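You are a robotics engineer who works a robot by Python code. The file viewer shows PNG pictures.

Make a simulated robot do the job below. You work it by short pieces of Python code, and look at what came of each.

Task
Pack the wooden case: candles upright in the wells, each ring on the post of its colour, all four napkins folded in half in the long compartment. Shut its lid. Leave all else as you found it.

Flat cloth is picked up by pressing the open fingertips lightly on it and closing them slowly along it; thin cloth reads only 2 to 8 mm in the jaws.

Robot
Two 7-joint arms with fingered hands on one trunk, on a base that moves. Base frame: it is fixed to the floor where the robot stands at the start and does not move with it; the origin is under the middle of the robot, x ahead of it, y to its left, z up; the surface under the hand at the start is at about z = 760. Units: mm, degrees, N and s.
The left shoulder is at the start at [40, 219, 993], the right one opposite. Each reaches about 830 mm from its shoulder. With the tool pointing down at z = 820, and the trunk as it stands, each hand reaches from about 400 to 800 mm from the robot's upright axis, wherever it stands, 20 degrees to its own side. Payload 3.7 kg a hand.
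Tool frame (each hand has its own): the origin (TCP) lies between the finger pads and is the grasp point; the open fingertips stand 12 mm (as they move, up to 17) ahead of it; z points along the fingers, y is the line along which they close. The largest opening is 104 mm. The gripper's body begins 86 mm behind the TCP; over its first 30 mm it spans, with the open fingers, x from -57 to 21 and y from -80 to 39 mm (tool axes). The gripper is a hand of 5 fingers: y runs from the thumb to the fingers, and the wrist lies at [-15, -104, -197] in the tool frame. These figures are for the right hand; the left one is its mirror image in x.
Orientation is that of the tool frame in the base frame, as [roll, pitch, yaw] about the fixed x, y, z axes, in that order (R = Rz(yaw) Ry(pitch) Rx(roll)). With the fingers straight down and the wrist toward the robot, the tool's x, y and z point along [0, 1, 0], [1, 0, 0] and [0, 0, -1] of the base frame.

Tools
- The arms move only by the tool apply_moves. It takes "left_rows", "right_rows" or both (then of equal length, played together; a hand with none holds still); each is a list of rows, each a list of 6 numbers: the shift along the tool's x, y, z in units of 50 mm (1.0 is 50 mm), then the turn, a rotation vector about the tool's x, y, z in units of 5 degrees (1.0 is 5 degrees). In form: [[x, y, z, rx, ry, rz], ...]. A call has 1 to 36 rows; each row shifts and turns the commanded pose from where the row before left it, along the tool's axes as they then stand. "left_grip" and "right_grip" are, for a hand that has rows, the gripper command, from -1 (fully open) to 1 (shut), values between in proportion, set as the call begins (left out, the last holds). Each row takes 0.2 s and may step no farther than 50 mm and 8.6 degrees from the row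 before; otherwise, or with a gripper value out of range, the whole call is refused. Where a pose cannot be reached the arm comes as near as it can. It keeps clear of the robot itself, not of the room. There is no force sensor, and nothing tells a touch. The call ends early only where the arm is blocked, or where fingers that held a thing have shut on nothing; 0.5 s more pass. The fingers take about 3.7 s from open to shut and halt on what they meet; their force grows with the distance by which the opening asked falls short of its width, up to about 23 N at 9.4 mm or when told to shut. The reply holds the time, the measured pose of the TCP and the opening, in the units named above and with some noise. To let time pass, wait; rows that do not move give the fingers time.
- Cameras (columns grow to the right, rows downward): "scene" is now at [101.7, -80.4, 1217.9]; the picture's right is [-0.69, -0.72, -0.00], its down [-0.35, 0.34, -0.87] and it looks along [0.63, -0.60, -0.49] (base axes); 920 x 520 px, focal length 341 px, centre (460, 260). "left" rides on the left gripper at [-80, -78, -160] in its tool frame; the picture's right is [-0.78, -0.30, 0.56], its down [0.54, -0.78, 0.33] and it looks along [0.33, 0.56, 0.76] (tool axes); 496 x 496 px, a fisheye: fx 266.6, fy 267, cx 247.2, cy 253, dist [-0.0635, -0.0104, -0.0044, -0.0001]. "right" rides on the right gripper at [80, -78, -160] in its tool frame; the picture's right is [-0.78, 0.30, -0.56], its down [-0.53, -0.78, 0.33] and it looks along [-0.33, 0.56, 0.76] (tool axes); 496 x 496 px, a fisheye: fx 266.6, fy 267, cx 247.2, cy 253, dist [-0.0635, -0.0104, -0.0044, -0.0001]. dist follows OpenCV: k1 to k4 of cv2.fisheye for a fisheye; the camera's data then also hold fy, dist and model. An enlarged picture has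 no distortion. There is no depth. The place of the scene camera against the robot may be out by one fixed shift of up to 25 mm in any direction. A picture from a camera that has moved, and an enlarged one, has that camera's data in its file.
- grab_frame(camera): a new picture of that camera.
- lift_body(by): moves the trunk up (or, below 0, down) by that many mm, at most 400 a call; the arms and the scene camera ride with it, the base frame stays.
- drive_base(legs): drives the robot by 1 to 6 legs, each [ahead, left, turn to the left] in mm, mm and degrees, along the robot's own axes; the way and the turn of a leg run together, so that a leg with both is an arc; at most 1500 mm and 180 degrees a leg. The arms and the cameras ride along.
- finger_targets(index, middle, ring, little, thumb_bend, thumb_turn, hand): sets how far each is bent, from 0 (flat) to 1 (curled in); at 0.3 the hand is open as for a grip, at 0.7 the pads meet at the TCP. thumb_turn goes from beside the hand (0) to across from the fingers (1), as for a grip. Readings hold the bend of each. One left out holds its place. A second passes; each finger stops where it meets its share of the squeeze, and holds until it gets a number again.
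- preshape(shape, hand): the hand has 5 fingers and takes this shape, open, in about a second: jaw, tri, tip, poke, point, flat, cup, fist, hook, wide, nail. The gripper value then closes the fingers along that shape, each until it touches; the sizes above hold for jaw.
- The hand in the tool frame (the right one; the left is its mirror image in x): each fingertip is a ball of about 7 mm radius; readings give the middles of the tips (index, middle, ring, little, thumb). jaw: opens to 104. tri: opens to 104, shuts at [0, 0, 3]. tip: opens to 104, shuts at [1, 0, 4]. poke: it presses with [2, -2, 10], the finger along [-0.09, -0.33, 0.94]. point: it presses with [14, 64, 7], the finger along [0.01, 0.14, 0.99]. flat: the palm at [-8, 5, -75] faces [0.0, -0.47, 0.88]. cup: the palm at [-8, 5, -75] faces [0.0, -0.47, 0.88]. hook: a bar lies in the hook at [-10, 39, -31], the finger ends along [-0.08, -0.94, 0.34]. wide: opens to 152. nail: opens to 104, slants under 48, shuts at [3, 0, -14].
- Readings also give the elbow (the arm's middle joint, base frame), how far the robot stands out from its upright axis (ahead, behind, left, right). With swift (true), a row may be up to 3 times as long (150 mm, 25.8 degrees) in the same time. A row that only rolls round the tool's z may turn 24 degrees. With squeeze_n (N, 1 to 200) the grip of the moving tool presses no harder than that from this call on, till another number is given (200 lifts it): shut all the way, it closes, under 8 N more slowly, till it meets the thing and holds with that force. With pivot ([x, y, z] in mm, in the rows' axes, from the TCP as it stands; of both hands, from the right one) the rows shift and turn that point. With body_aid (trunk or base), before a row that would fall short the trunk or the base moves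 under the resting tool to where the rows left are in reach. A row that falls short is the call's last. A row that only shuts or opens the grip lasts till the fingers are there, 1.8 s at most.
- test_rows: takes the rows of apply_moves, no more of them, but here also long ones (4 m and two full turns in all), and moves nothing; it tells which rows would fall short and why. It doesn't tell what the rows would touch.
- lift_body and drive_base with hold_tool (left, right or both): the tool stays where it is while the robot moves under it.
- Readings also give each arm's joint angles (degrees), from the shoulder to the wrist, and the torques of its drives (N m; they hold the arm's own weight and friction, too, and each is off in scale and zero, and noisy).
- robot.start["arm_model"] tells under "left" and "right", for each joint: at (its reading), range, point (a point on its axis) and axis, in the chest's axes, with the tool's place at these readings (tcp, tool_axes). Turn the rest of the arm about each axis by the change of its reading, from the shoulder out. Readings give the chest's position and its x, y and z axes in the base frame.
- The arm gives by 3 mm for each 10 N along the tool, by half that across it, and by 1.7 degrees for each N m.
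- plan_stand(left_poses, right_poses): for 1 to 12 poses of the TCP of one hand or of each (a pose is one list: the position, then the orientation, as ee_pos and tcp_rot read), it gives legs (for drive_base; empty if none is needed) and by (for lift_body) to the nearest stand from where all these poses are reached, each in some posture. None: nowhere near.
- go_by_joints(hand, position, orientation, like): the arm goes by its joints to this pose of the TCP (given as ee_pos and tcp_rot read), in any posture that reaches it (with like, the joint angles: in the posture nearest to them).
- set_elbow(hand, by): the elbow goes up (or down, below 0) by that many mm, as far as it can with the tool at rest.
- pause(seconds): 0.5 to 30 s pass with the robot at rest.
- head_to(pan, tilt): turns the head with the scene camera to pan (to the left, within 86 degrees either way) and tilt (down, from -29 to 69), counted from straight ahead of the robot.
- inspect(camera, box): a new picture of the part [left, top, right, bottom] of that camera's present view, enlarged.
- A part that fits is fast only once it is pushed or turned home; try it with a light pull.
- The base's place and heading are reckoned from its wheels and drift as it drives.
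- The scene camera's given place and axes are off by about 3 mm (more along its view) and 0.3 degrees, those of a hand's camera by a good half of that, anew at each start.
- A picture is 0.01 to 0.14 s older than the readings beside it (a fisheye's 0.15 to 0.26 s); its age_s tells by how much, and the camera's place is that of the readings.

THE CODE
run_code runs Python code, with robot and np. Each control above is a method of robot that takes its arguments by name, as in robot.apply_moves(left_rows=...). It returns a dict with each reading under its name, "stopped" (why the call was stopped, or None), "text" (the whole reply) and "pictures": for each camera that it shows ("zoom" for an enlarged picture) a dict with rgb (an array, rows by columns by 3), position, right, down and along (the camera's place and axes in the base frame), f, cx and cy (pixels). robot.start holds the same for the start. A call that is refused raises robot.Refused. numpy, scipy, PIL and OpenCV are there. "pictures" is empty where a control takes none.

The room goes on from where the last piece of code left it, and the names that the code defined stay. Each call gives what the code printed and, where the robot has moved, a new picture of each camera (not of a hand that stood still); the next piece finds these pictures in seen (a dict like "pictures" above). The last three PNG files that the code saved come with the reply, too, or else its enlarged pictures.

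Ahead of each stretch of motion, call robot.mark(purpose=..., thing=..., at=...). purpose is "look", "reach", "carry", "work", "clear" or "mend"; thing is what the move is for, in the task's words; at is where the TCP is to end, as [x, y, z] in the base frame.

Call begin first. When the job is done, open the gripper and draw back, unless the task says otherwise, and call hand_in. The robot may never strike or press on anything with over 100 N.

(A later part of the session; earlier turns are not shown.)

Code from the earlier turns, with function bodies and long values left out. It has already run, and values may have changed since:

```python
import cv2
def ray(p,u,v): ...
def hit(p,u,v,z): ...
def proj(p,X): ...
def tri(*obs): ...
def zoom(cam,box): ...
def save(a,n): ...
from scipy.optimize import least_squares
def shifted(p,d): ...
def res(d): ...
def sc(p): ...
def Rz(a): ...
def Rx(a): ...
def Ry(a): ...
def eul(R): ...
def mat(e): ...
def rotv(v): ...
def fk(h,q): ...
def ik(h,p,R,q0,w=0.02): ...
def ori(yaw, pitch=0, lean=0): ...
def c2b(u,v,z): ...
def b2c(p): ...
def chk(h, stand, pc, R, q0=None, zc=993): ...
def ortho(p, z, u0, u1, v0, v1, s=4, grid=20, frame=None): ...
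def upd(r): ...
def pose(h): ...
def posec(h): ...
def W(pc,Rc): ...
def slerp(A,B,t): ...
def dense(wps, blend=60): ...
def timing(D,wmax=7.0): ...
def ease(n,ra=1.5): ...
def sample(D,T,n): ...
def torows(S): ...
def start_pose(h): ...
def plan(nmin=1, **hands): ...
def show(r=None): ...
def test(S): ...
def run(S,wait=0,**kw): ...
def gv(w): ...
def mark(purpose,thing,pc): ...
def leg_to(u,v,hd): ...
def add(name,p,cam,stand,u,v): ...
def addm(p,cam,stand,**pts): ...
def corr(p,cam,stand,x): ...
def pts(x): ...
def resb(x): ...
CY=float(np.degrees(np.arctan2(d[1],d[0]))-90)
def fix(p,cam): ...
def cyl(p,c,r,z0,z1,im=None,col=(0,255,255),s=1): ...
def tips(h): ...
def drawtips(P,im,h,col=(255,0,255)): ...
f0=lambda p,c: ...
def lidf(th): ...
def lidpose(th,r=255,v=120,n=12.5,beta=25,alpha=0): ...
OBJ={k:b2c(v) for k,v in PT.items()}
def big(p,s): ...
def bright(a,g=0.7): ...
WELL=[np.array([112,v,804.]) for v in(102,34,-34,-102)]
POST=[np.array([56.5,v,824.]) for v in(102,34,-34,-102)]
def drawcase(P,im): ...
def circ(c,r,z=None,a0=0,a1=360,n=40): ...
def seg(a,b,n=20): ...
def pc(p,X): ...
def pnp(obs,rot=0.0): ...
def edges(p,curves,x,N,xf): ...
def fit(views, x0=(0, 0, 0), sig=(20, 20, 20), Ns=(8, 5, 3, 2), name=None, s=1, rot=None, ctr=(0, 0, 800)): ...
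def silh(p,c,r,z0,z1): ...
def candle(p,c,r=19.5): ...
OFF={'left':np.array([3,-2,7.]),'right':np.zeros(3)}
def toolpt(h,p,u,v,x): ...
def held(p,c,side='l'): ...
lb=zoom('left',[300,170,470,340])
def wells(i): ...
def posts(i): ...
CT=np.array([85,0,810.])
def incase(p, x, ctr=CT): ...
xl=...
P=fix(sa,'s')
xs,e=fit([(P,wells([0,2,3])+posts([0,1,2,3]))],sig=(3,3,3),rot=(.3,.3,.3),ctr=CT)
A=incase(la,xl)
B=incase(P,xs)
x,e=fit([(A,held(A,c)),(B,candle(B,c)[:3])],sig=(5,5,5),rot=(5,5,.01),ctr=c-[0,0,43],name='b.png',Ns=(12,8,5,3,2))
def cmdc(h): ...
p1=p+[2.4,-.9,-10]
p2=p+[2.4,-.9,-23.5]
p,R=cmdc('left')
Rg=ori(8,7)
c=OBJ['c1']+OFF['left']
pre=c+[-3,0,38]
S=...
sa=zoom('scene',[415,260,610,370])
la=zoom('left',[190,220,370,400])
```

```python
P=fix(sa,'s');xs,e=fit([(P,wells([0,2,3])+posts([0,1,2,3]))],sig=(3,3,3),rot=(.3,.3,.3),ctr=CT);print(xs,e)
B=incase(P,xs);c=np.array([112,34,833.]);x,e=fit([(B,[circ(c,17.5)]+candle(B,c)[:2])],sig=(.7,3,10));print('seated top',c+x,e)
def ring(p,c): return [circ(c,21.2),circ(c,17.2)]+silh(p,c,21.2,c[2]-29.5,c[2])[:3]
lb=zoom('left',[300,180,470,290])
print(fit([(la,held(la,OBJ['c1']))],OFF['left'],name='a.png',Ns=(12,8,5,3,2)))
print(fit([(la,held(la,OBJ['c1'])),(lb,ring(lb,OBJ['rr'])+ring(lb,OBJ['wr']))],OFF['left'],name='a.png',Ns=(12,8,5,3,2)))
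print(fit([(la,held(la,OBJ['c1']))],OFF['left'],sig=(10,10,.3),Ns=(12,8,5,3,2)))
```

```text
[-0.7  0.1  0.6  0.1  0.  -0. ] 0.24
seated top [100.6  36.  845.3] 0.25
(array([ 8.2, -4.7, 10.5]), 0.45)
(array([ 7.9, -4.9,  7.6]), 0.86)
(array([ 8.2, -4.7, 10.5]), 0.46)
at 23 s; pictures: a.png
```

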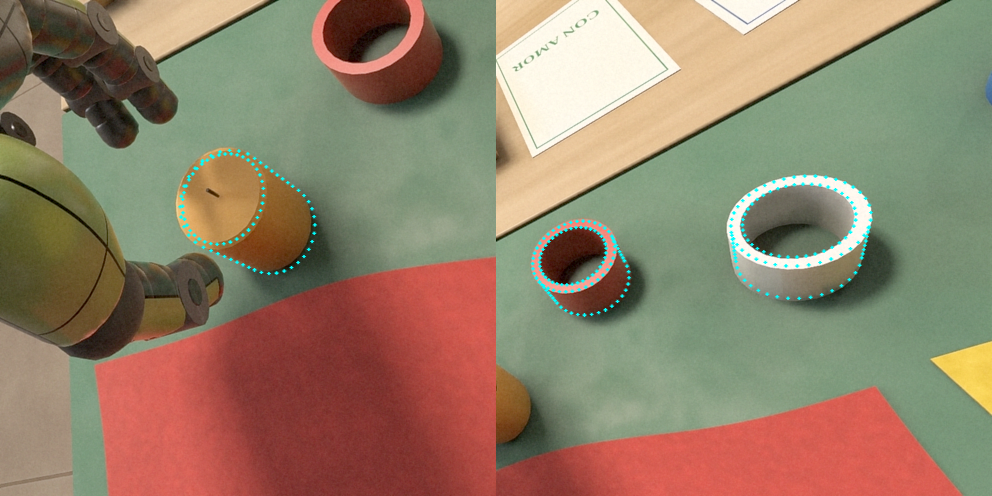

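```python
def fit(views,x0=(0,0,0),sig=(20,20,20),Ns=(12,8,5,3,2),name=None,s=1,rot=None,ctr=(0,0,800)):
    x0=np.r_[np.array(x0,float),np.zeros(6-len(x0))];x=x0.copy();ctr=np.array(ctr,float)
    sg=np.r_[sig,rot if rot is not None else [1e-4]*3]
    xf=lambda X,x:(X-ctr)@rotv(np.radians(x[3:])).T+ctr+x[:3]
    for N in Ns:
        E=[(p,edges(p,c,x,N,xf)) for p,c in views];E=[e for e in E if e[1]];k=max(N/4,.6)
        g=lambda x:np.concatenate([((pc(p,xf(e[0],x))-e[1])*e[2]).sum(1) for p,e in E])
        def f(x):
            r=g(x);return np.r_[np.sign(r)*k*np.sqrt(np.log1p((r/k)**2)),(x-x0)/sg*2]
        sol=least_squares(f,x,x_scale=np.minimum(sg,1));x=sol.x
    if name:
        ims=[]
        for p,c in views:
            P=big(p,s);im=bright(P['rgb'])
            for X,T in c:
                for q in pc(P,xf(X,x)):
                    if abs(q).max()<5000: cv2.circle(im,(int(q[0]*8),int(q[1]*8)),9,(0,255,255),-1,cv2.LINE_AA,3)
            ims.append(im)
        H=max(i.shape[0] for i in ims);save(np.hstack([np.pad(i,((0,H-i.shape[0]),(0,0),(0,0))) for i in ims]),name)
    return x if rot is not None else x[:3],round(float(np.median(np.abs(g(x)))),2)
g=OBJ['c1']+np.array([8.5,-4.6,9.5])+[1.2,0,-10]
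mark('reach','candle',g)
p,R=cmdc('left')
run(plan(left=[(g+[0,0,26],R,8,10),(g,R,12)]),left_grip=gv(62))
r=upd(robot.apply_moves(left_rows=[[0]*6],left_grip=1,squeeze_n=8));print(r['left_width'],r['left_fingertips'])
if 28<r['left_width']<42:
    Rp=ori(-15,6);t=WELL[0]+np.array([4.5,-3,5])+[0,0,33+14]
    mark('carry','candle',t)
    run(plan(left=[((g[0]-6,g[1],870),R,25,45),((95,300,895),ori(-5,6),45,80),((t[0]-14,t[1]+10,886),Rp,35,25),(t,Rp,15)]));show()
    la=zoom('left',[190,220,370,400]);lb=zoom('left',[300,170,470,340]);sa=zoom('scene',[415,260,610,370])
```

```text
left err [0.9 0.6 0.3] ang 0.4
32.5 [[-9.1, 21.8, 3.6], [8.3, 24.4, 3.5], [25.2, -6.3, -60.0], [36.7, -8.0, -65.1], [0.6, -26.1, 3.1]]
left err [0.6 1.  0.7] ang 0.2
left [117.1 100.  856.7] z [0.1, -0.03, -0.99] w 32.5 q [111.0, 20.0, -110.0, 89.0, -110.0, 54.0, -113.0] el [-140.  403. 1095.]
right [-102.5 -371.1 1169. ] z [0.01, -0.0, -1.0] w 103.8 q [158.0, 65.0, -105.0, 74.0, 98.0, -106.0, 8.0] el [-383. -398. 1131.]
t 31.6 base [-473.1  101.6] -1.3 chest z 992.0
at 32 s; pictures: scene, left, 070_zoom.png, 071_zoom.png, 072_zoom.png
```

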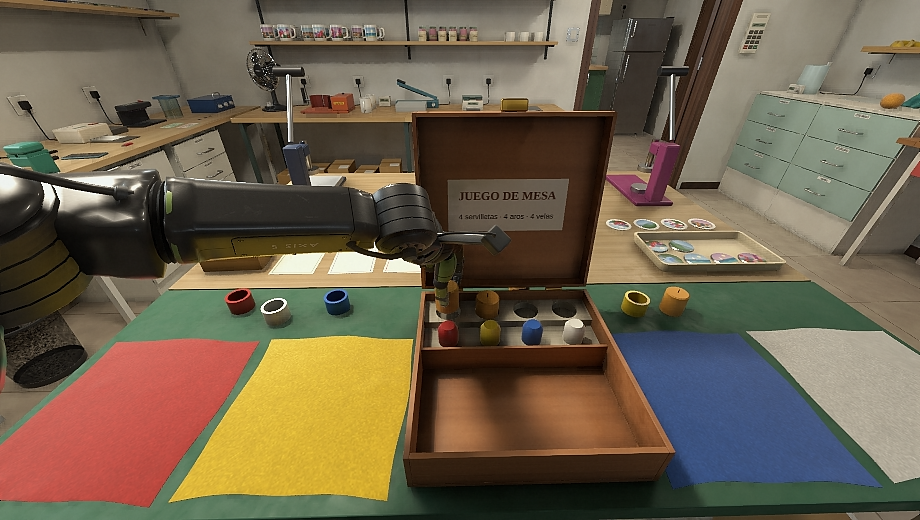

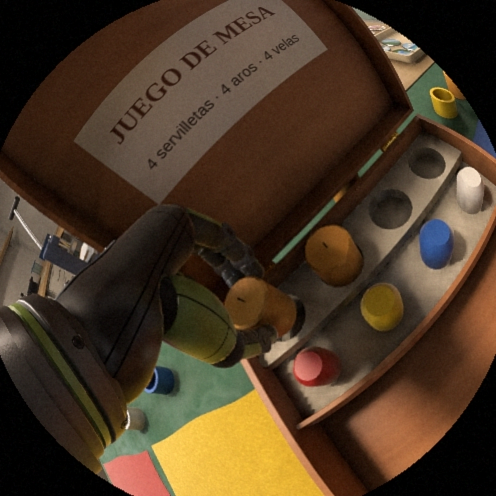

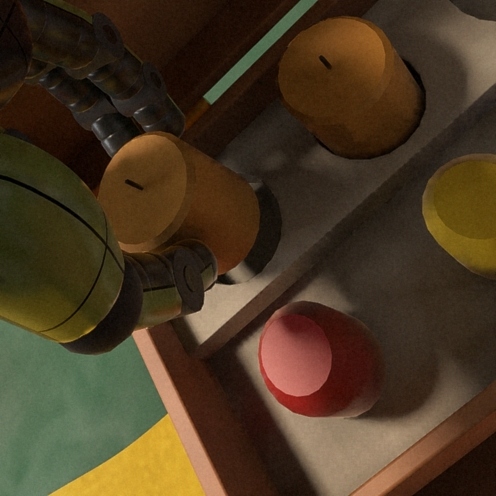

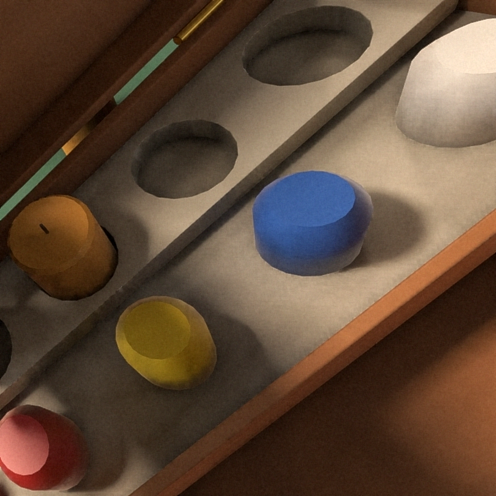

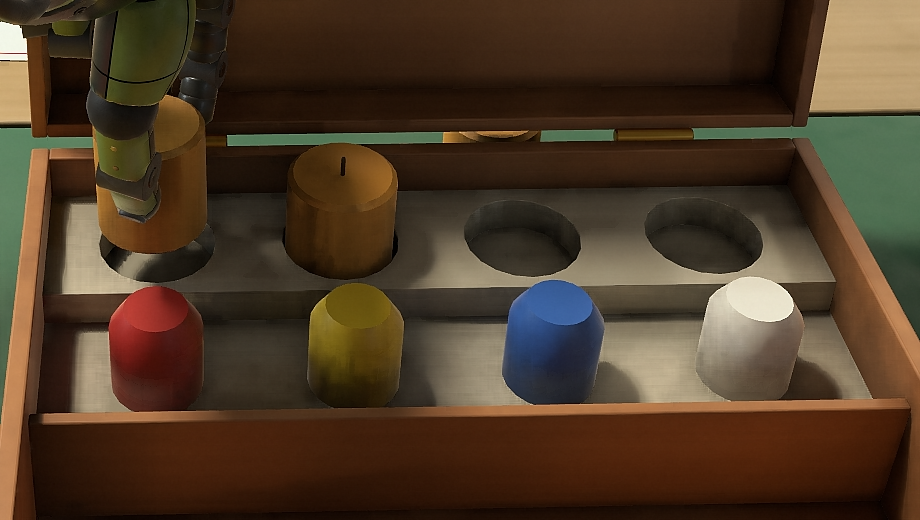

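```python
xl,e=fit([(la,posts([0])+[circ(WELL[0],21.3,None,200,310,12)]),(lb,wells([2,3])+posts([0,1,2]))],(4,-3,5),sig=(8,8,8),rot=(.5,.5,.7),ctr=CT,name='a.png');print(xl,e)
P=fix(sa,'s')
xs,e=fit([(P,wells([2,3])+posts([0,1,2,3]))],sig=(3,3,3),rot=(.3,.3,.3),ctr=CT);print(xs,e)
A=incase(la,xl);B=incase(P,xs)
c=posec('left')[0]-xl[:3]+np.array([-2,1,11])
x,e=fit([(A,held(A,c)),(B,candle(B,c)[:3])],sig=(5,5,5),rot=(5,5,.01),ctr=c-[0,0,43],name='b.png');foot=c-[0,0,43]+x[:3];print(x,e,'foot',foot,'well',WELL[0])
```

```text
[ 3.  -1.   5.6 -0.1 -0.1 -0.4] 0.27
[-0.8  0.3  0.7  0.   0.  -0. ] 0.24
[-0.3  0.7 -2.  -0.6  0.7  0. ] 0.72 foot [111.8 102.7 817. ] well [112. 102. 804.]
at 32 s; pictures: a.png, b.png
```

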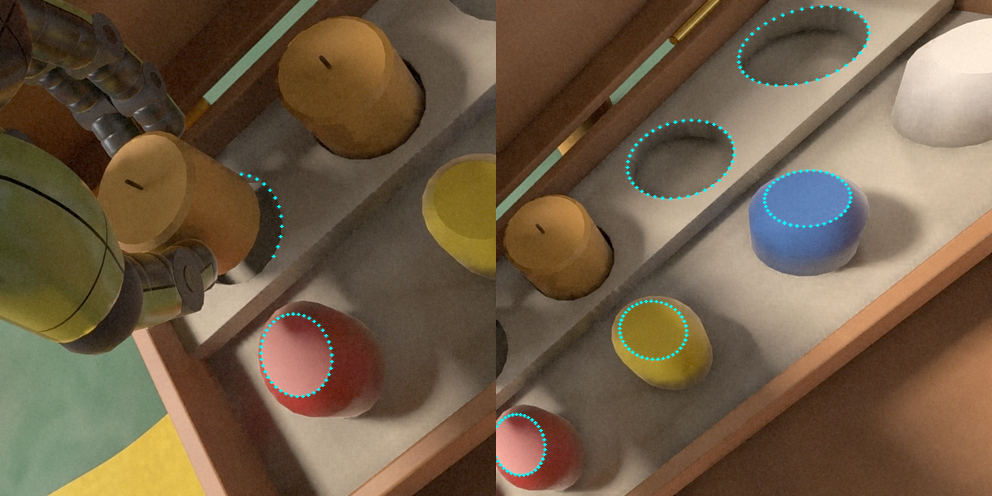

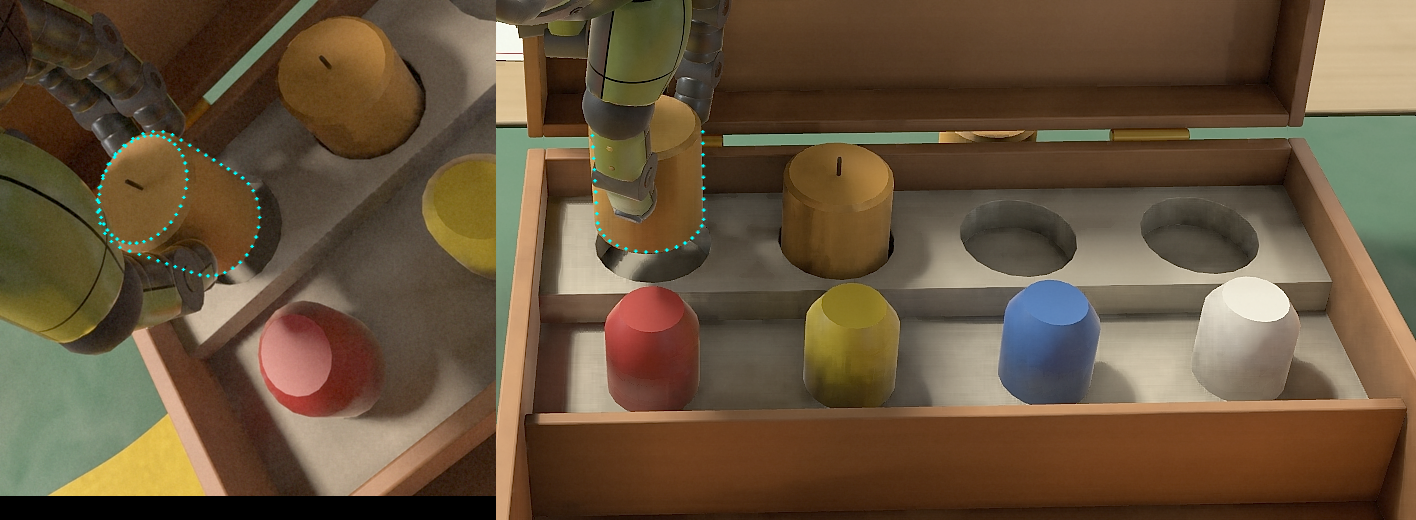

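```python
p,R=cmdc('left');p1=p+[.3,-.7,-8];p2=p+[.3,-.7,-21]
mark('carry','candle',p2)
run(plan(left=[(p1,R,8,4),(p2,R,6)]))
la=zoom('left',[190,220,370,400]);sa=zoom('scene',[410,275,510,335])
```

```text
left err [0.3 0.8 0.7] ang 0.2
at 33 s; pictures: scene, left, 075_zoom.png, 076_zoom.png
```

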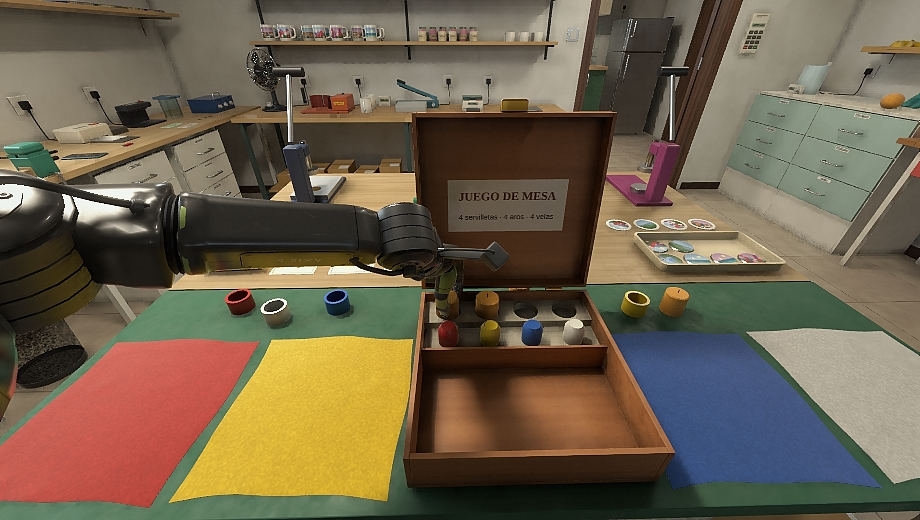

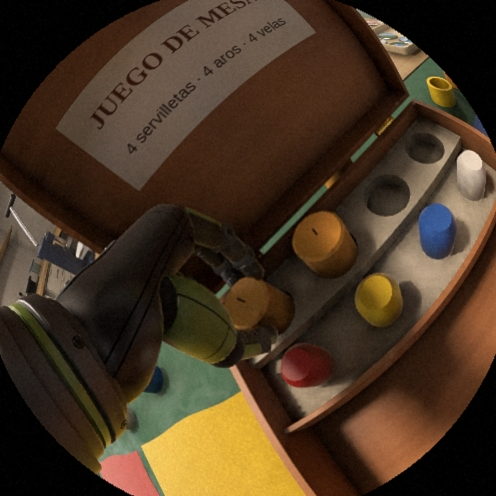

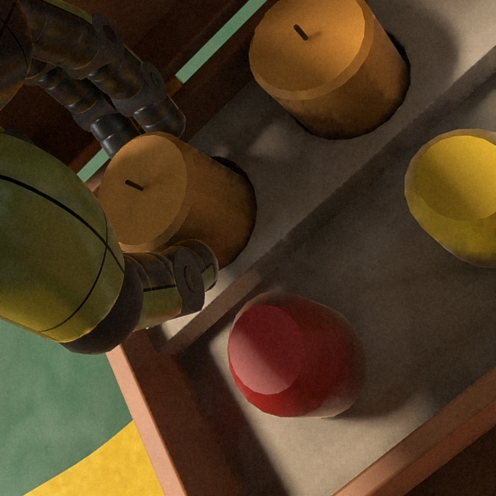

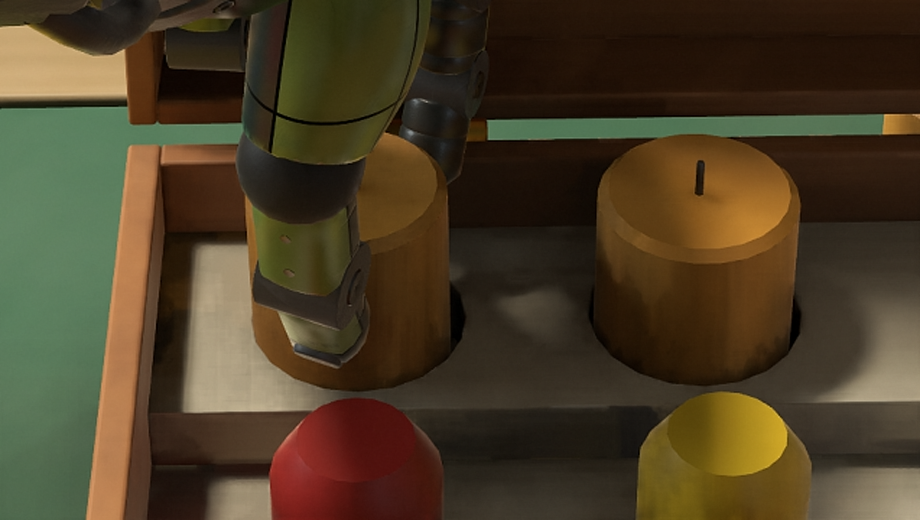

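```python
p,R=cmdc('left')
mark('clear','candle',p+[-8,0,50])
upd(robot.apply_moves(left_rows=[[0]*6],left_grip=gv(44)))
prer=OBJ['c3']+[0,0,45];Rr=ori(0,6)
mark('reach','candle',prer)
upd(robot.preshape(shape='tri',hand='right'))
OL=np.array([4,-2,5.])
def lp(th,**k):
    kw=dict(r=250,v=122,n=12,beta=20);kw.update(k);P,R=lidpose(th,**kw);return P+OL,R
pl,Rl=lp(97.4,v=195)
wl=[(p+[-3,0,28],R,15,10),((100,125,890),R,25,30),((105,235,950),slerp(R,Rl,.3),45,60),(pl,Rl,40)]
S=plan(left=wl,right=[((110,-335,930),Rr,40,100),(prer,Rr,25)])
test(S)
S2=plan(left=wl+[(*lp(97.4),30,0)]+[(*lp(t),60,0) for t in np.linspace(97.4,18,8)[1:]])
rows=torows(S2['left']);print(len(rows))
S2['left']=S2['left'][::2]+[S2['left'][-1]];test(S2)
```

```text
18 rows: every row is in reach
left fingertips at the last pose, as now bent (base frame): [[793.0, -311.0, 1080.0], [791.0, -310.0, 1063.0], [786.0, -240.0, 1048.0], [786.0, -234.0, 1036.0], [741.0, -281.0, 1079.0]]
right fingertips at the last pose, as now bent (base frame): [[706.0, -806.0, 852.0], [704.0, -824.0, 851.0], [631.0, -829.0, 900.0], [627.0, -841.0, 905.0], [589.0, -798.0, 841.0]]
31
16 rows: left hand would fall short: row 14, 15, 16 (row 14: joint 7 at its end (1 is at the shoulder); short by 40.0 mm and 10.0 degrees; another posture of the arm reaches the last pose; with body_aid the robot looks for a place from which the rows are in reach)
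left fingertips at the last pose, as now bent (base frame): [[480.0, -338.0, 944.0], [497.0, -341.0, 939.0], [518.0, -274.0, 921.0], [531.0, -270.0, 918.0], [475.0, -316.0, 889.0]]
at 35 s; pictures: scene, left
```

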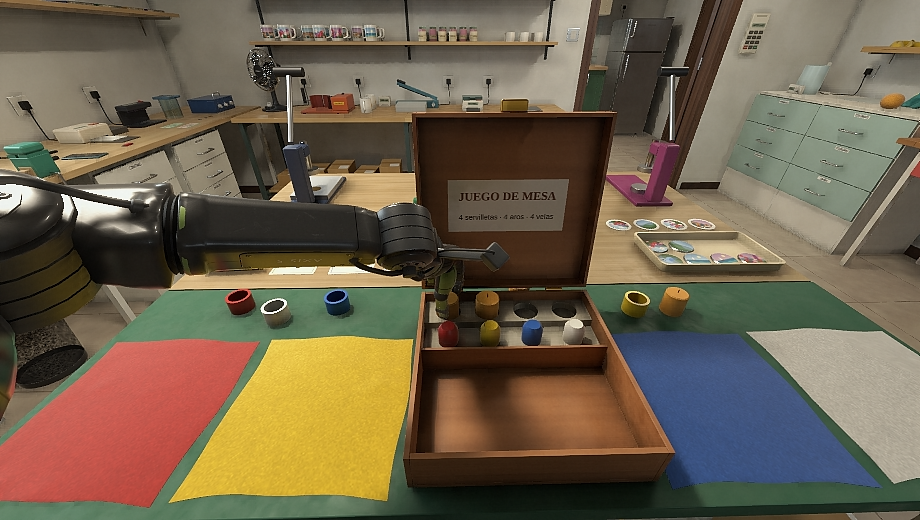

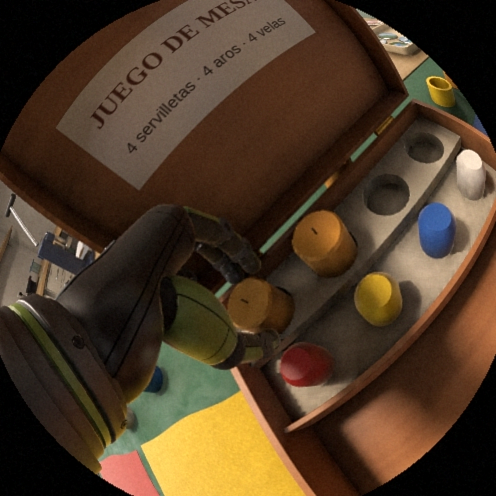

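```python
def arc(t0,t1,f,step=8):
    n=max(1,int(np.ceil(abs(t1-t0)/step)));return [(*f(t),50,0) for t in np.linspace(t0,t1,n+1)[1:]]
for a0,a1,b0,b1 in[(30,30,20,20),(45,45,20,20),(0,40,20,20),(20,45,20,20),(-20,-20,20,20),(0,0,35,35),(30,30,35,35),(0,0,5,5),(10,10,10,40)]:
    f=lambda t:lp(t,alpha=np.interp(t,[18,97.4],[a1,a0]),beta=np.interp(t,[18,97.4],[b1,b0]))
    P,Rq=f(97.4);pl=P+[0,70,0]
    wl=[(p+[-3,0,28],R,15,10),((100,125,890),R,25,30),((105,235,950),slerp(R,Rq,.3),45,60),(pl,Rq,40)]
    S2=plan(left=wl+[(*f(97.4),30,0)]+arc(97.4,18,f))
    if len(S2['left'])>36: S2['left']=S2['left'][:18:2]+S2['left'][18:]
    t=robot.test_rows(left_rows=torows(S2['left']))['text'].split('\n')[0]
    print(a0,a1,b0,b1,len(S2['left']),t[:170])
```

```text
30 30 20 20 29 left hand would fall short: row 13, 14 (row 13: the arm is stretched; short by 13.0 mm and 3.0 degrees; another posture of the arm reaches the last pose; with body_aid th
45 45 20 20 28 left hand would fall short: row 12, 13, 25, 26 (row 12: the arm is stretched; short by 30.0 mm and 7.0 degrees; the last pose is in reach with the trunk moved by 50.0 mm;
0 40 20 20 34 left hand would fall short: row 33 (row 33: joint 4, 5 at its end (1 is at the shoulder); short by 7.0 mm and 2.0 degrees; the last pose is in reach with the trunk moved 
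20 45 20 20 31 left hand would fall short: row 15, 28, 29, 30 (row 15: joint 4 at its end (1 is at the shoulder); short by 19.0 mm and 4.0 degrees; the last pose is in reach with the tr
-20 -20 20 20 35 left hand would fall short: row 29, 30, 31, 32, 33, 34 (row 29: joint 7 at its end (1 is at the shoulder); short by 28.0 mm and 7.0 degrees; another posture of the arm re
0 0 35 35 33 left hand would fall short: row 15, 16, 17, 18, 26, 27, 28, 29, 30, 31, 32 (row 15: joint 7 at its end (1 is at the shoulder); short by 15.0 mm and 6.0 degrees; another p
30 30 35 35 30 left hand would fall short: row 12, 13, 14, 15 (row 12: joint 7 at its end (1 is at the shoulder); short by 15.0 mm and 5.0 degrees; another posture of the arm reaches th
0 0 5 5 32 left hand would fall short: row 27, 28, 29, 30, 31 (row 27: joint 7 at its end (1 is at the shoulder); short by 15.0 mm and 4.0 degrees; another posture of the arm reache
10 10 10 40 31 left hand would fall short: row 27, 28, 29 (row 27: joint 7 at its end (1 is at the shoulder); short by 4.0 mm and 2.0 degrees; another posture of the arm reaches the las
at 35 s; pictures: scene
```

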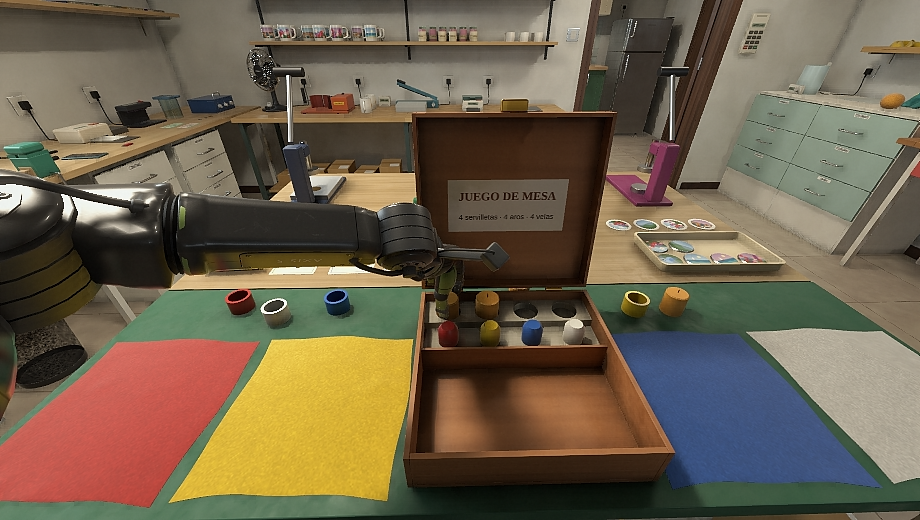

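```python
import itertools,time
t0=time.time();good=[]
def testall(h,Sh):
    if len(Sh)>37:
        idx=np.unique(np.round(np.linspace(0,len(Sh)-1,37)).astype(int));Sh=[Sh[i] for i in idx]
    return robot.test_rows(**{h+'_rows':torows(Sh)})['text'].split('\n')[0]
for r_,a0,a1,b0,b1 in itertools.product((200,240),(10,20),(20,30,40),(5,15),(15,30)):
    f=lambda t:lp(t,r=r_,alpha=np.interp(t,[18,97.4],[a1,a0]),beta=np.interp(t,[18,97.4],[b1,b0]))
    P,Rq=f(97.4);pl=P+[0,70,0]
    wl=[(p+[-3,0,28],R,15,10),((100,125,890),R,25,30),((105,235,950),slerp(R,Rq,.3),45,60),(pl,Rq,40)]
    S2=plan(left=wl+[(*f(97.4),30,0)]+arc(97.4,14,f))
    t=testall('left',S2['left'])
    print(r_,a0,a1,b0,b1,t[27:125] if 'short' in t else 'OK')
print(time.time()-t0)
```

```text
200 10 20 5 15  row 27, 28, 29, 30 (row 27: joint 7 at its end (1 is at the shoulder); short by 25.0 mm and 7.0 d
200 10 20 5 30  row 27, 28, 29, 30 (row 27: joint 7 at its end (1 is at the shoulder); short by 23.0 mm and 6.0 d
200 10 20 15 15  row 28, 29, 30, 31 (row 28: joint 7 at its end (1 is at the shoulder); short by 24.0 mm and 7.0 d
200 10 20 15 30  row 27, 28, 29, 30 (row 27: joint 7 at its end (1 is at the shoulder); short by 23.0 mm and 7.0 d
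200 10 30 5 15 OK
200 10 30 5 30 OK
200 10 30 15 15 OK
200 10 30 15 30 OK
200 10 40 5 15 OK
200 10 40 5 30 OK
200 10 40 15 15 OK
200 10 40 15 30 OK
200 20 20 5 15 OK
200 20 20 5 30  row 25, 26, 27, 28 (row 25: joint 7 at its end (1 is at the shoulder); short by 10.0 mm and 3.0 d
200 20 20 15 15  row 26, 27, 28, 29 (row 26: joint 7 at its end (1 is at the shoulder); short by 17.0 mm and 5.0 d
200 20 20 15 30  row 26, 27, 28, 29 (row 26: joint 7 at its end (1 is at the shoulder); short by 12.0 mm and 3.0 d
200 20 30 5 15 OK
200 20 30 5 30 OK
200 20 30 15 15 OK
200 20 30 15 30 OK
200 20 40 5 15 OK
200 20 40 5 30 OK
200 20 40 15 15 OK
200 20 40 15 30 OK
240 10 20 5 15 OK
240 10 20 5 30  row 28, 29, 30 (row 28: joint 7 at its end (1 is at the shoulder); short by 22.0 mm and 5.0 degre
240 10 20 15 15 OK
240 10 20 15 30  row 28, 29, 30 (row 28: joint 7 at its end (1 is at the shoulder); short by 20.0 mm and 5.0 degre
240 10 30 5 15 OK
240 10 30 5 30 OK
240 10 30 15 15 OK
240 10 30 15 30 OK
240 10 40 5 15 OK
240 10 40 5 30 OK
240 10 40 15 15 OK
240 10 40 15 30 OK
240 20 20 5 15 OK
240 20 20 5 30  row 27, 28, 29 (row 27: joint 7 at its end (1 is at the shoulder); short by 14.0 mm and 3.0 degre
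240 20 20 15 15 OK
240 20 20 15 30  row 27, 28, 29 (row 27: joint 7 at its end (1 is at the shoulder); short by 14.0 mm and 3.0 degre
240 20 30 5 15 OK
240 20 30 5 30 OK
240 20 30 15 15 OK
240 20 30 15 30 OK
240 20 40 5 15 OK
240 20 40 5 30 OK
240 20 40 15 15 OK
240 20 40 15 30 OK
21.35091757774353
at 35 s; pictures: scene
```

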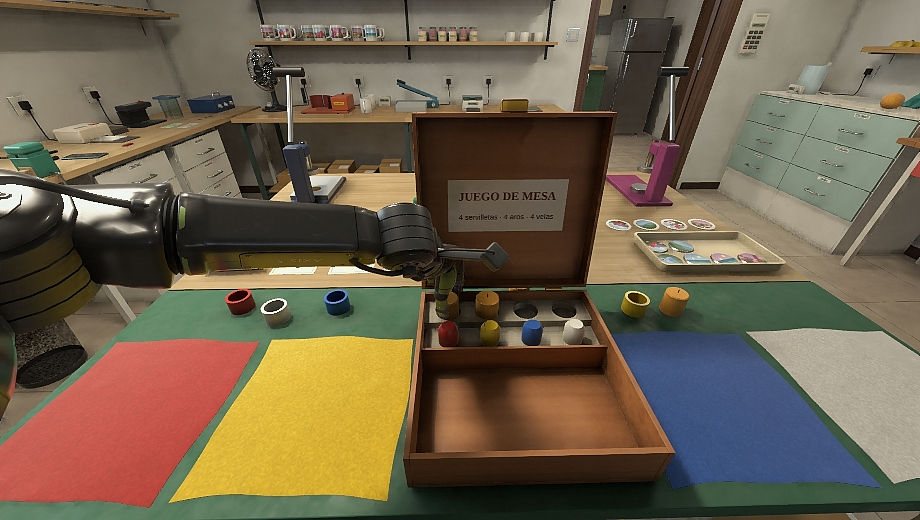

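```python
fl=lambda t,**k:lp(t,**{**dict(r=230,alpha=np.interp(t,[18,97.4],[33,12]),beta=np.interp(t,[18,97.4],[20,15])),**k})
P,Rq=fl(97.4);pl=P+[0,65,0]
wl=[(p+[-3,0,28],R,15,10),((100,125,890),R,25,30),((105,235,950),slerp(R,Rq,.3),45,60),(pl,Rq,40)]
S=plan(left=wl,right=[((110,-335,930),Rr,40,100),(prer,Rr,25)])
test(S)
mark('reach','candle',prer)
run(S,right_grip=gv(62));show()
ra=zoom('right',[150,200,330,400]);sa=zoom('scene',[415,260,610,370])
```

```text
17 rows: every row is in reach
left fingertips at the last pose, as now bent (base frame): [[790.0, -318.0, 1058.0], [788.0, -314.0, 1040.0], [779.0, -242.0, 1041.0], [780.0, -234.0, 1031.0], [736.0, -292.0, 1060.0]]
right fingertips at the last pose, as now bent (base frame): [[706.0, -806.0, 852.0], [704.0, -824.0, 851.0], [631.0, -829.0, 900.0], [627.0, -841.0, 905.0], [589.0, -798.0, 841.0]]
left err [0.7 1.7 0.1] ang 0.2
right err [-1.1  0.4  1. ] ang 0.3
left [ 196.2  186.7 1054.6] z [-0.28, -0.94, -0.17] w 43.1 q [95.0, 26.0, -73.0, 37.0, -36.0, 64.0, -154.0] el [-134.  438. 1023.]
right [ 154.4 -331.4  848.7] z [0.1, 0.0, -0.99] w 62.3 q [111.0, 56.0, -116.0, 70.0, 94.0, -44.0, 14.0] el [-264. -376. 1052.]
t 39.6 base [-473.1  101.6] -1.3 chest z 992.3
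at 40 s; pictures: scene, right, left, 144_zoom.png, 145_zoom.png
```

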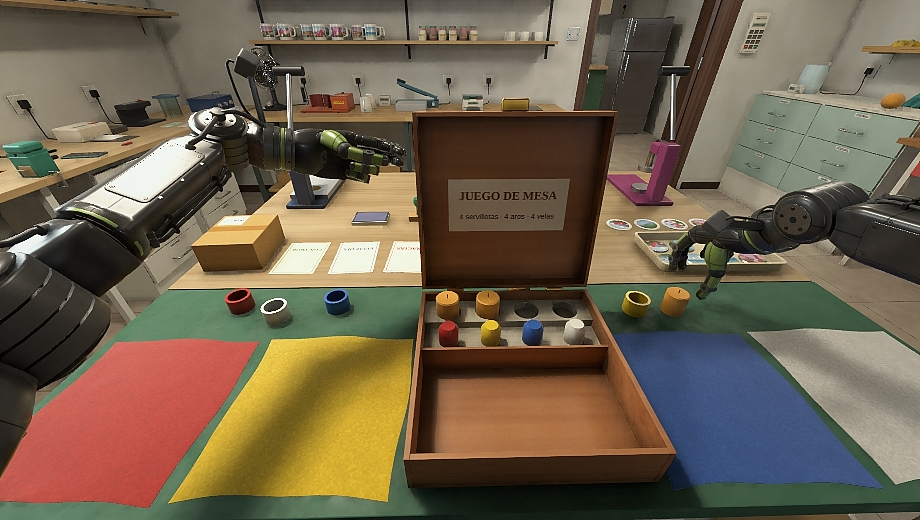

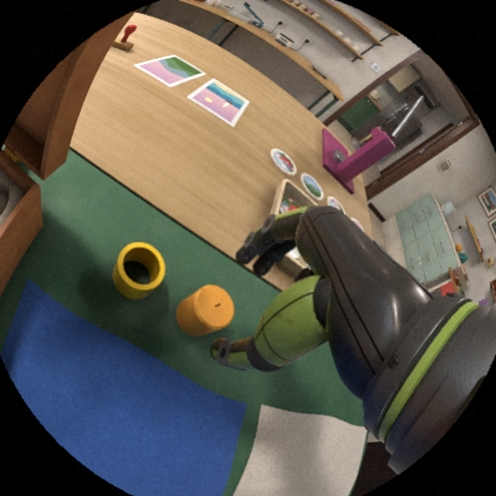

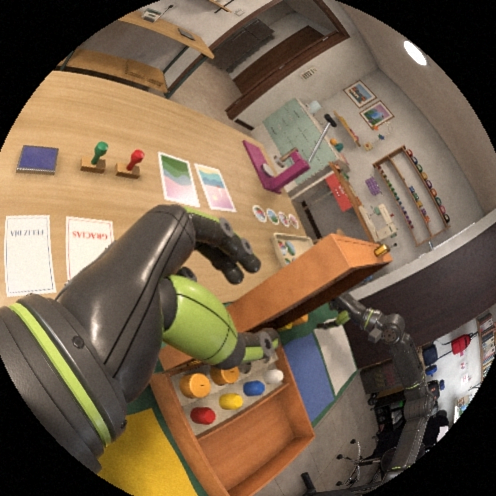

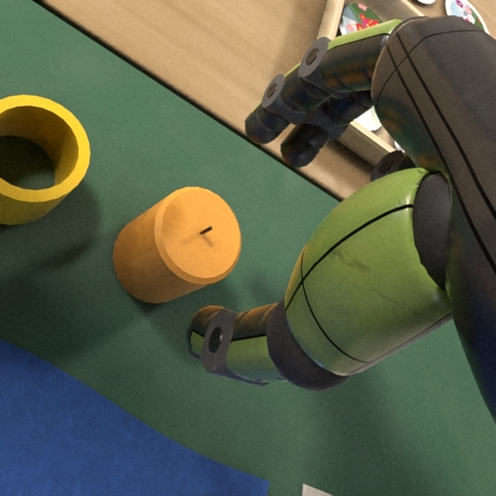

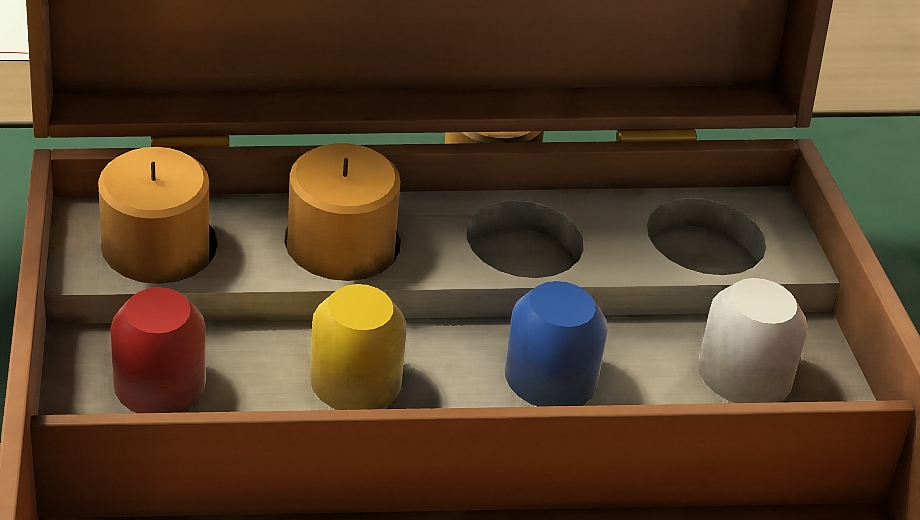

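```python
LLID=seen['left'];rb=zoom('right',[100,220,250,350])
print(fit([(ra,held(ra,OBJ['c3']))],(0,0,4),Ns=(20,12,8,5,3,2),name='a.png',s=2))
print(fit([(rb,held(rb,OBJ['c3'])+ring(rb,OBJ['yr']))],(0,0,4),Ns=(20,12,8,5,3,2),name='b.png',s=2))
print(b2c(hit(ra,201,233,806)),OBJ['c3'])
P=big(ra,2);im=bright(P['rgb']);drawtips(P,im,'right');save(im,'c.png')
```

```text
(array([ 3.9,  4.9, 11.3]), 0.45)
(array([4.7, 3.9, 8.9]), 0.71)
[ 162.8 -329.8  806. ] [ 155.6 -331.8  802.7]
at 40 s; pictures: a.png, b.png, c.png
```

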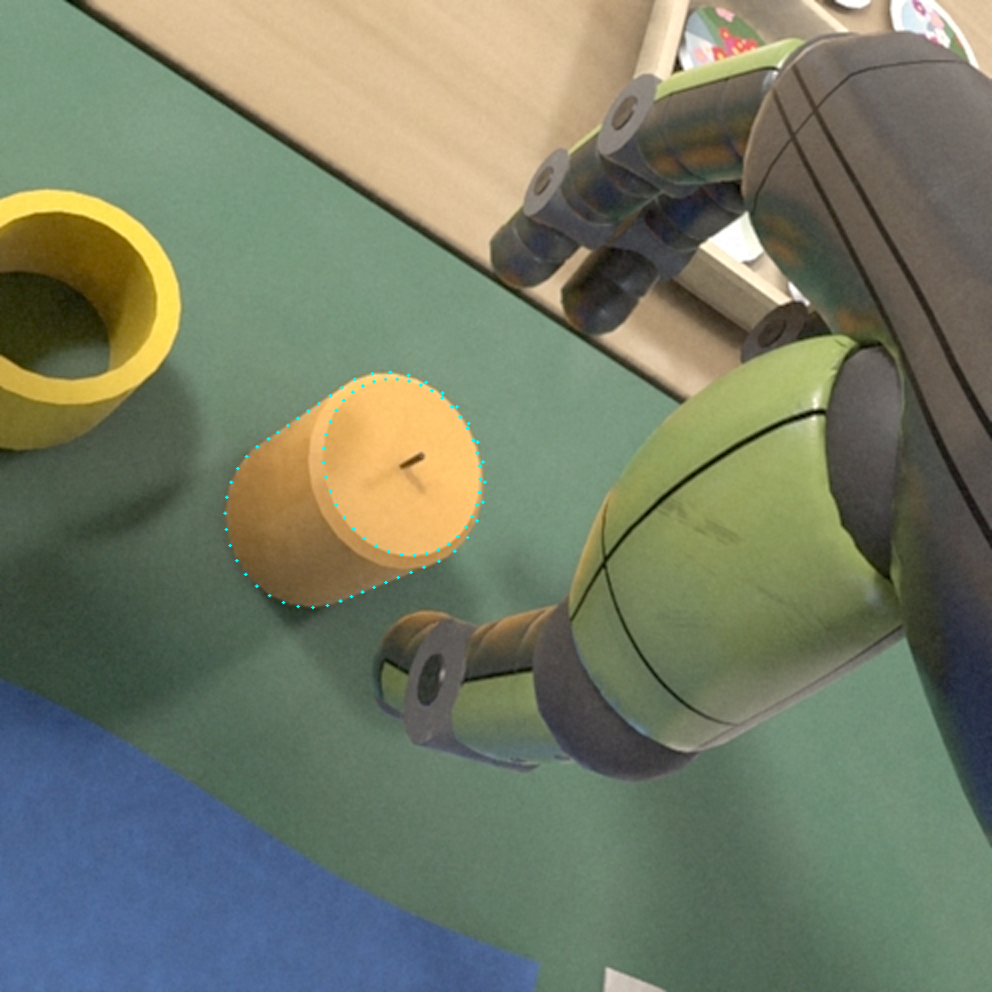

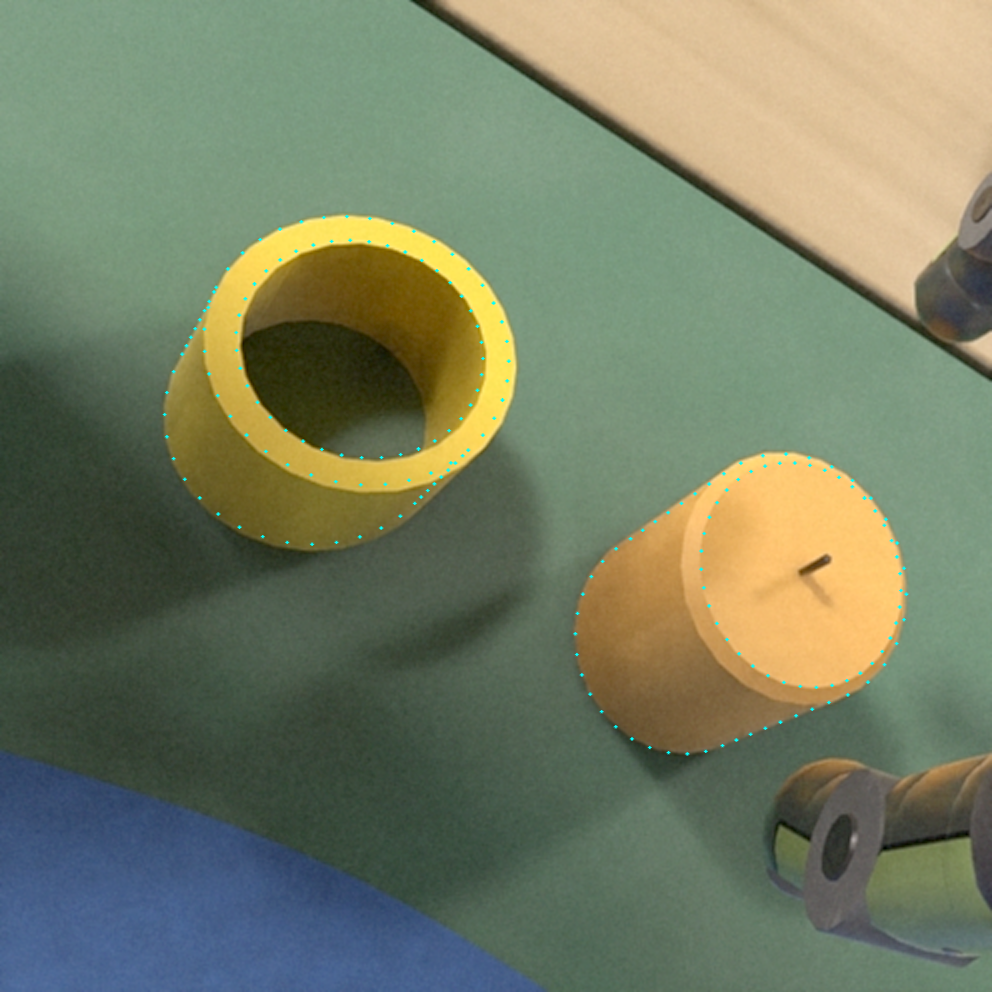

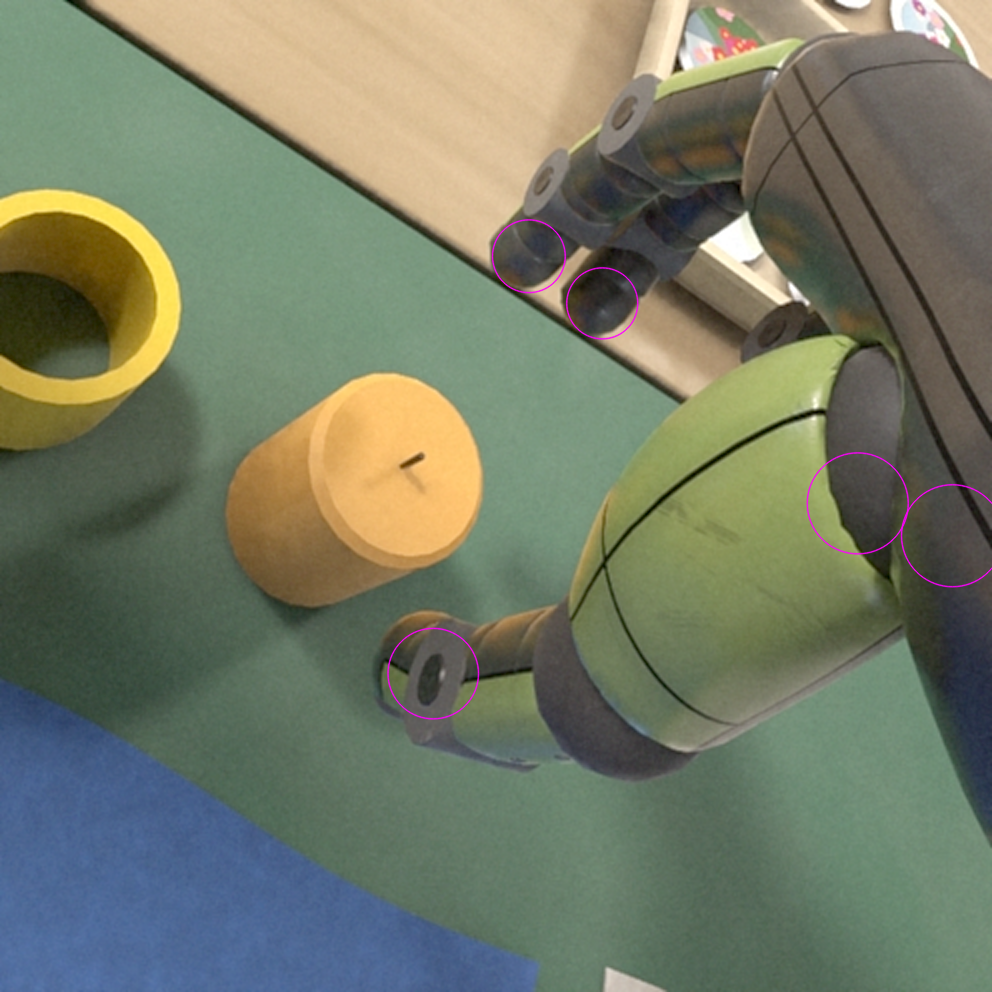

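```python
OFF['right']=np.array([4.5,4,8.5])
g=OBJ['c3']+np.array([4.5,4.2,9.5])+[1.8,0,-10]
mark('reach','candle',g)
p,R=cmdc('right')
run(plan(right=[(g+[0,0,24],R,12,10),(g,R,12)]))
r=upd(robot.apply_moves(right_rows=[[0]*6],right_grip=1,squeeze_n=8));print(r['right_width'],r['right_fingertips'])
if 28<r['right_width']<42:
    Rp=ori(12,6);t=WELL[2]+OFF['right']+[0,0,33+14]
    mark('carry','candle',t)
    run(plan(right=[((g[0]-8,g[1],875),R,25,45),((95,-200,895),ori(5,6),45,60),((t[0]-14,t[1]-10,888),Rp,35,25),(t,Rp,15)]));show()
    ra=zoom('right',[126,220,306,400]);rb=zoom('right',[26,170,196,340]);sa=zoom('scene',[415,260,610,370])
```

```text
right err [-0.6  0.8  0.8] ang 0.3
32.9 [[9.1, 22.3, 3.8], [-9.3, 23.5, 4.0], [-24.8, -7.3, -60.4], [-35.9, -6.9, -66.1], [-0.6, -26.4, 2.6]]
right err [-0.7  0.5  2.1] ang 0.3
left [ 196.4  187.9 1054.4] z [-0.28, -0.95, -0.17] w 43.1 q [95.0, 26.0, -73.0, 37.0, -36.0, 64.0, -154.0] el [-134.  438. 1023.]
right [115.8 -29.5 861.6] z [0.11, 0.02, -0.99] w 33.5 q [116.0, 34.0, -116.0, 96.0, 73.0, -49.0, 58.0] el [-194. -288. 1102.]
t 47.0 base [-473.1  101.6] -1.3 chest z 992.1
at 47 s; pictures: scene, right, 151_zoom.png, 152_zoom.png, 153_zoom.png
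```

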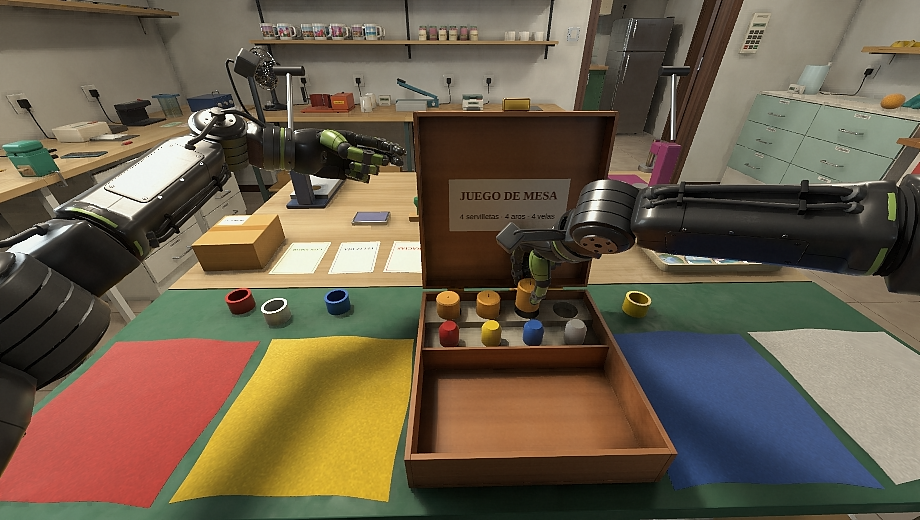

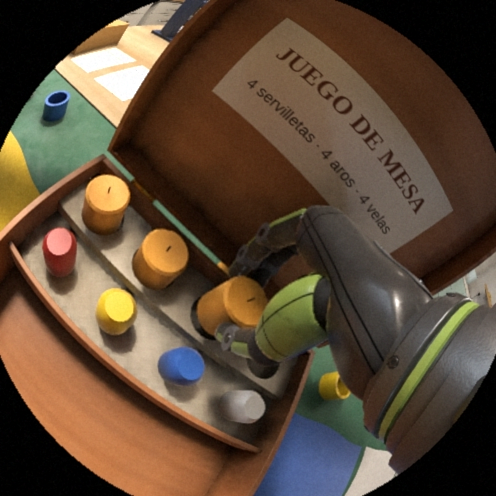

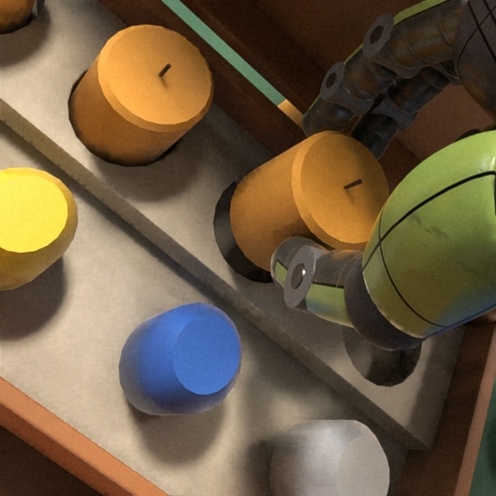

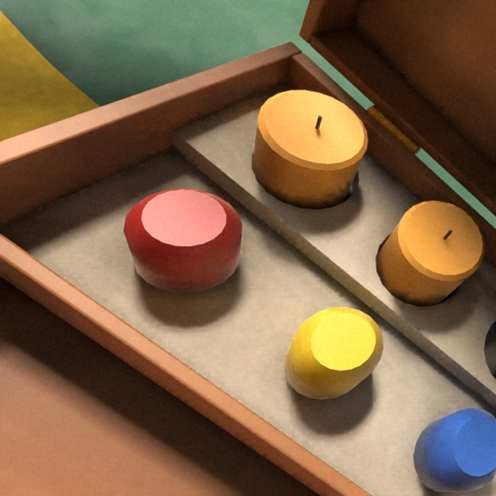

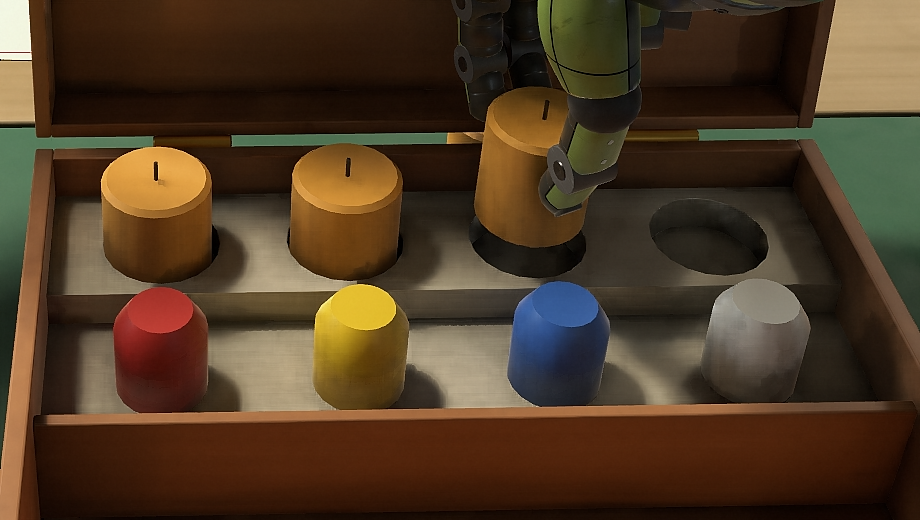

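```python
xl,e=fit([(ra,posts([2])+[circ(WELL[2],21.3,None,60,170,12),circ(WELL[3],21.3,None,130,230,10)]),(rb,posts([0,1]))],OFF['right'],sig=(8,8,8),rot=(.5,.5,.7),ctr=CT,name='a.png');print(xl,e)
P=fix(sa,'s')
xs,e=fit([(P,wells([3])+posts([0,1,2,3])+[circ(WELL[2],21.3,None,100,260,14)])],sig=(3,3,3),rot=(.3,.3,.3),ctr=CT);print(xs,e)
A=incase(ra,xl);B=incase(P,xs)
c=posec('right')[0]-xl[:3]+np.array([-2,0,11])
x,e=fit([(A,held(A,c)),(B,candle(B,c))],sig=(5,5,5),rot=(5,5,.01),ctr=c-[0,0,43],name='b.png');foot=c-[0,0,43]+x[:3];print(x,e,'foot',foot,'well',WELL[2])
```

```text
[ 6.9  2.3  4.4  0.1 -0.2  0.1] 0.21
[-0.8  0.2  0.8  0.1 -0.  -0. ] 0.17
[ 2.6  0.1 -5.   1.  -0.5 -0. ] 0.54 foot [109.5 -31.7 820.2] well [112. -34. 804.]
at 47 s; pictures: a.png, b.png
```

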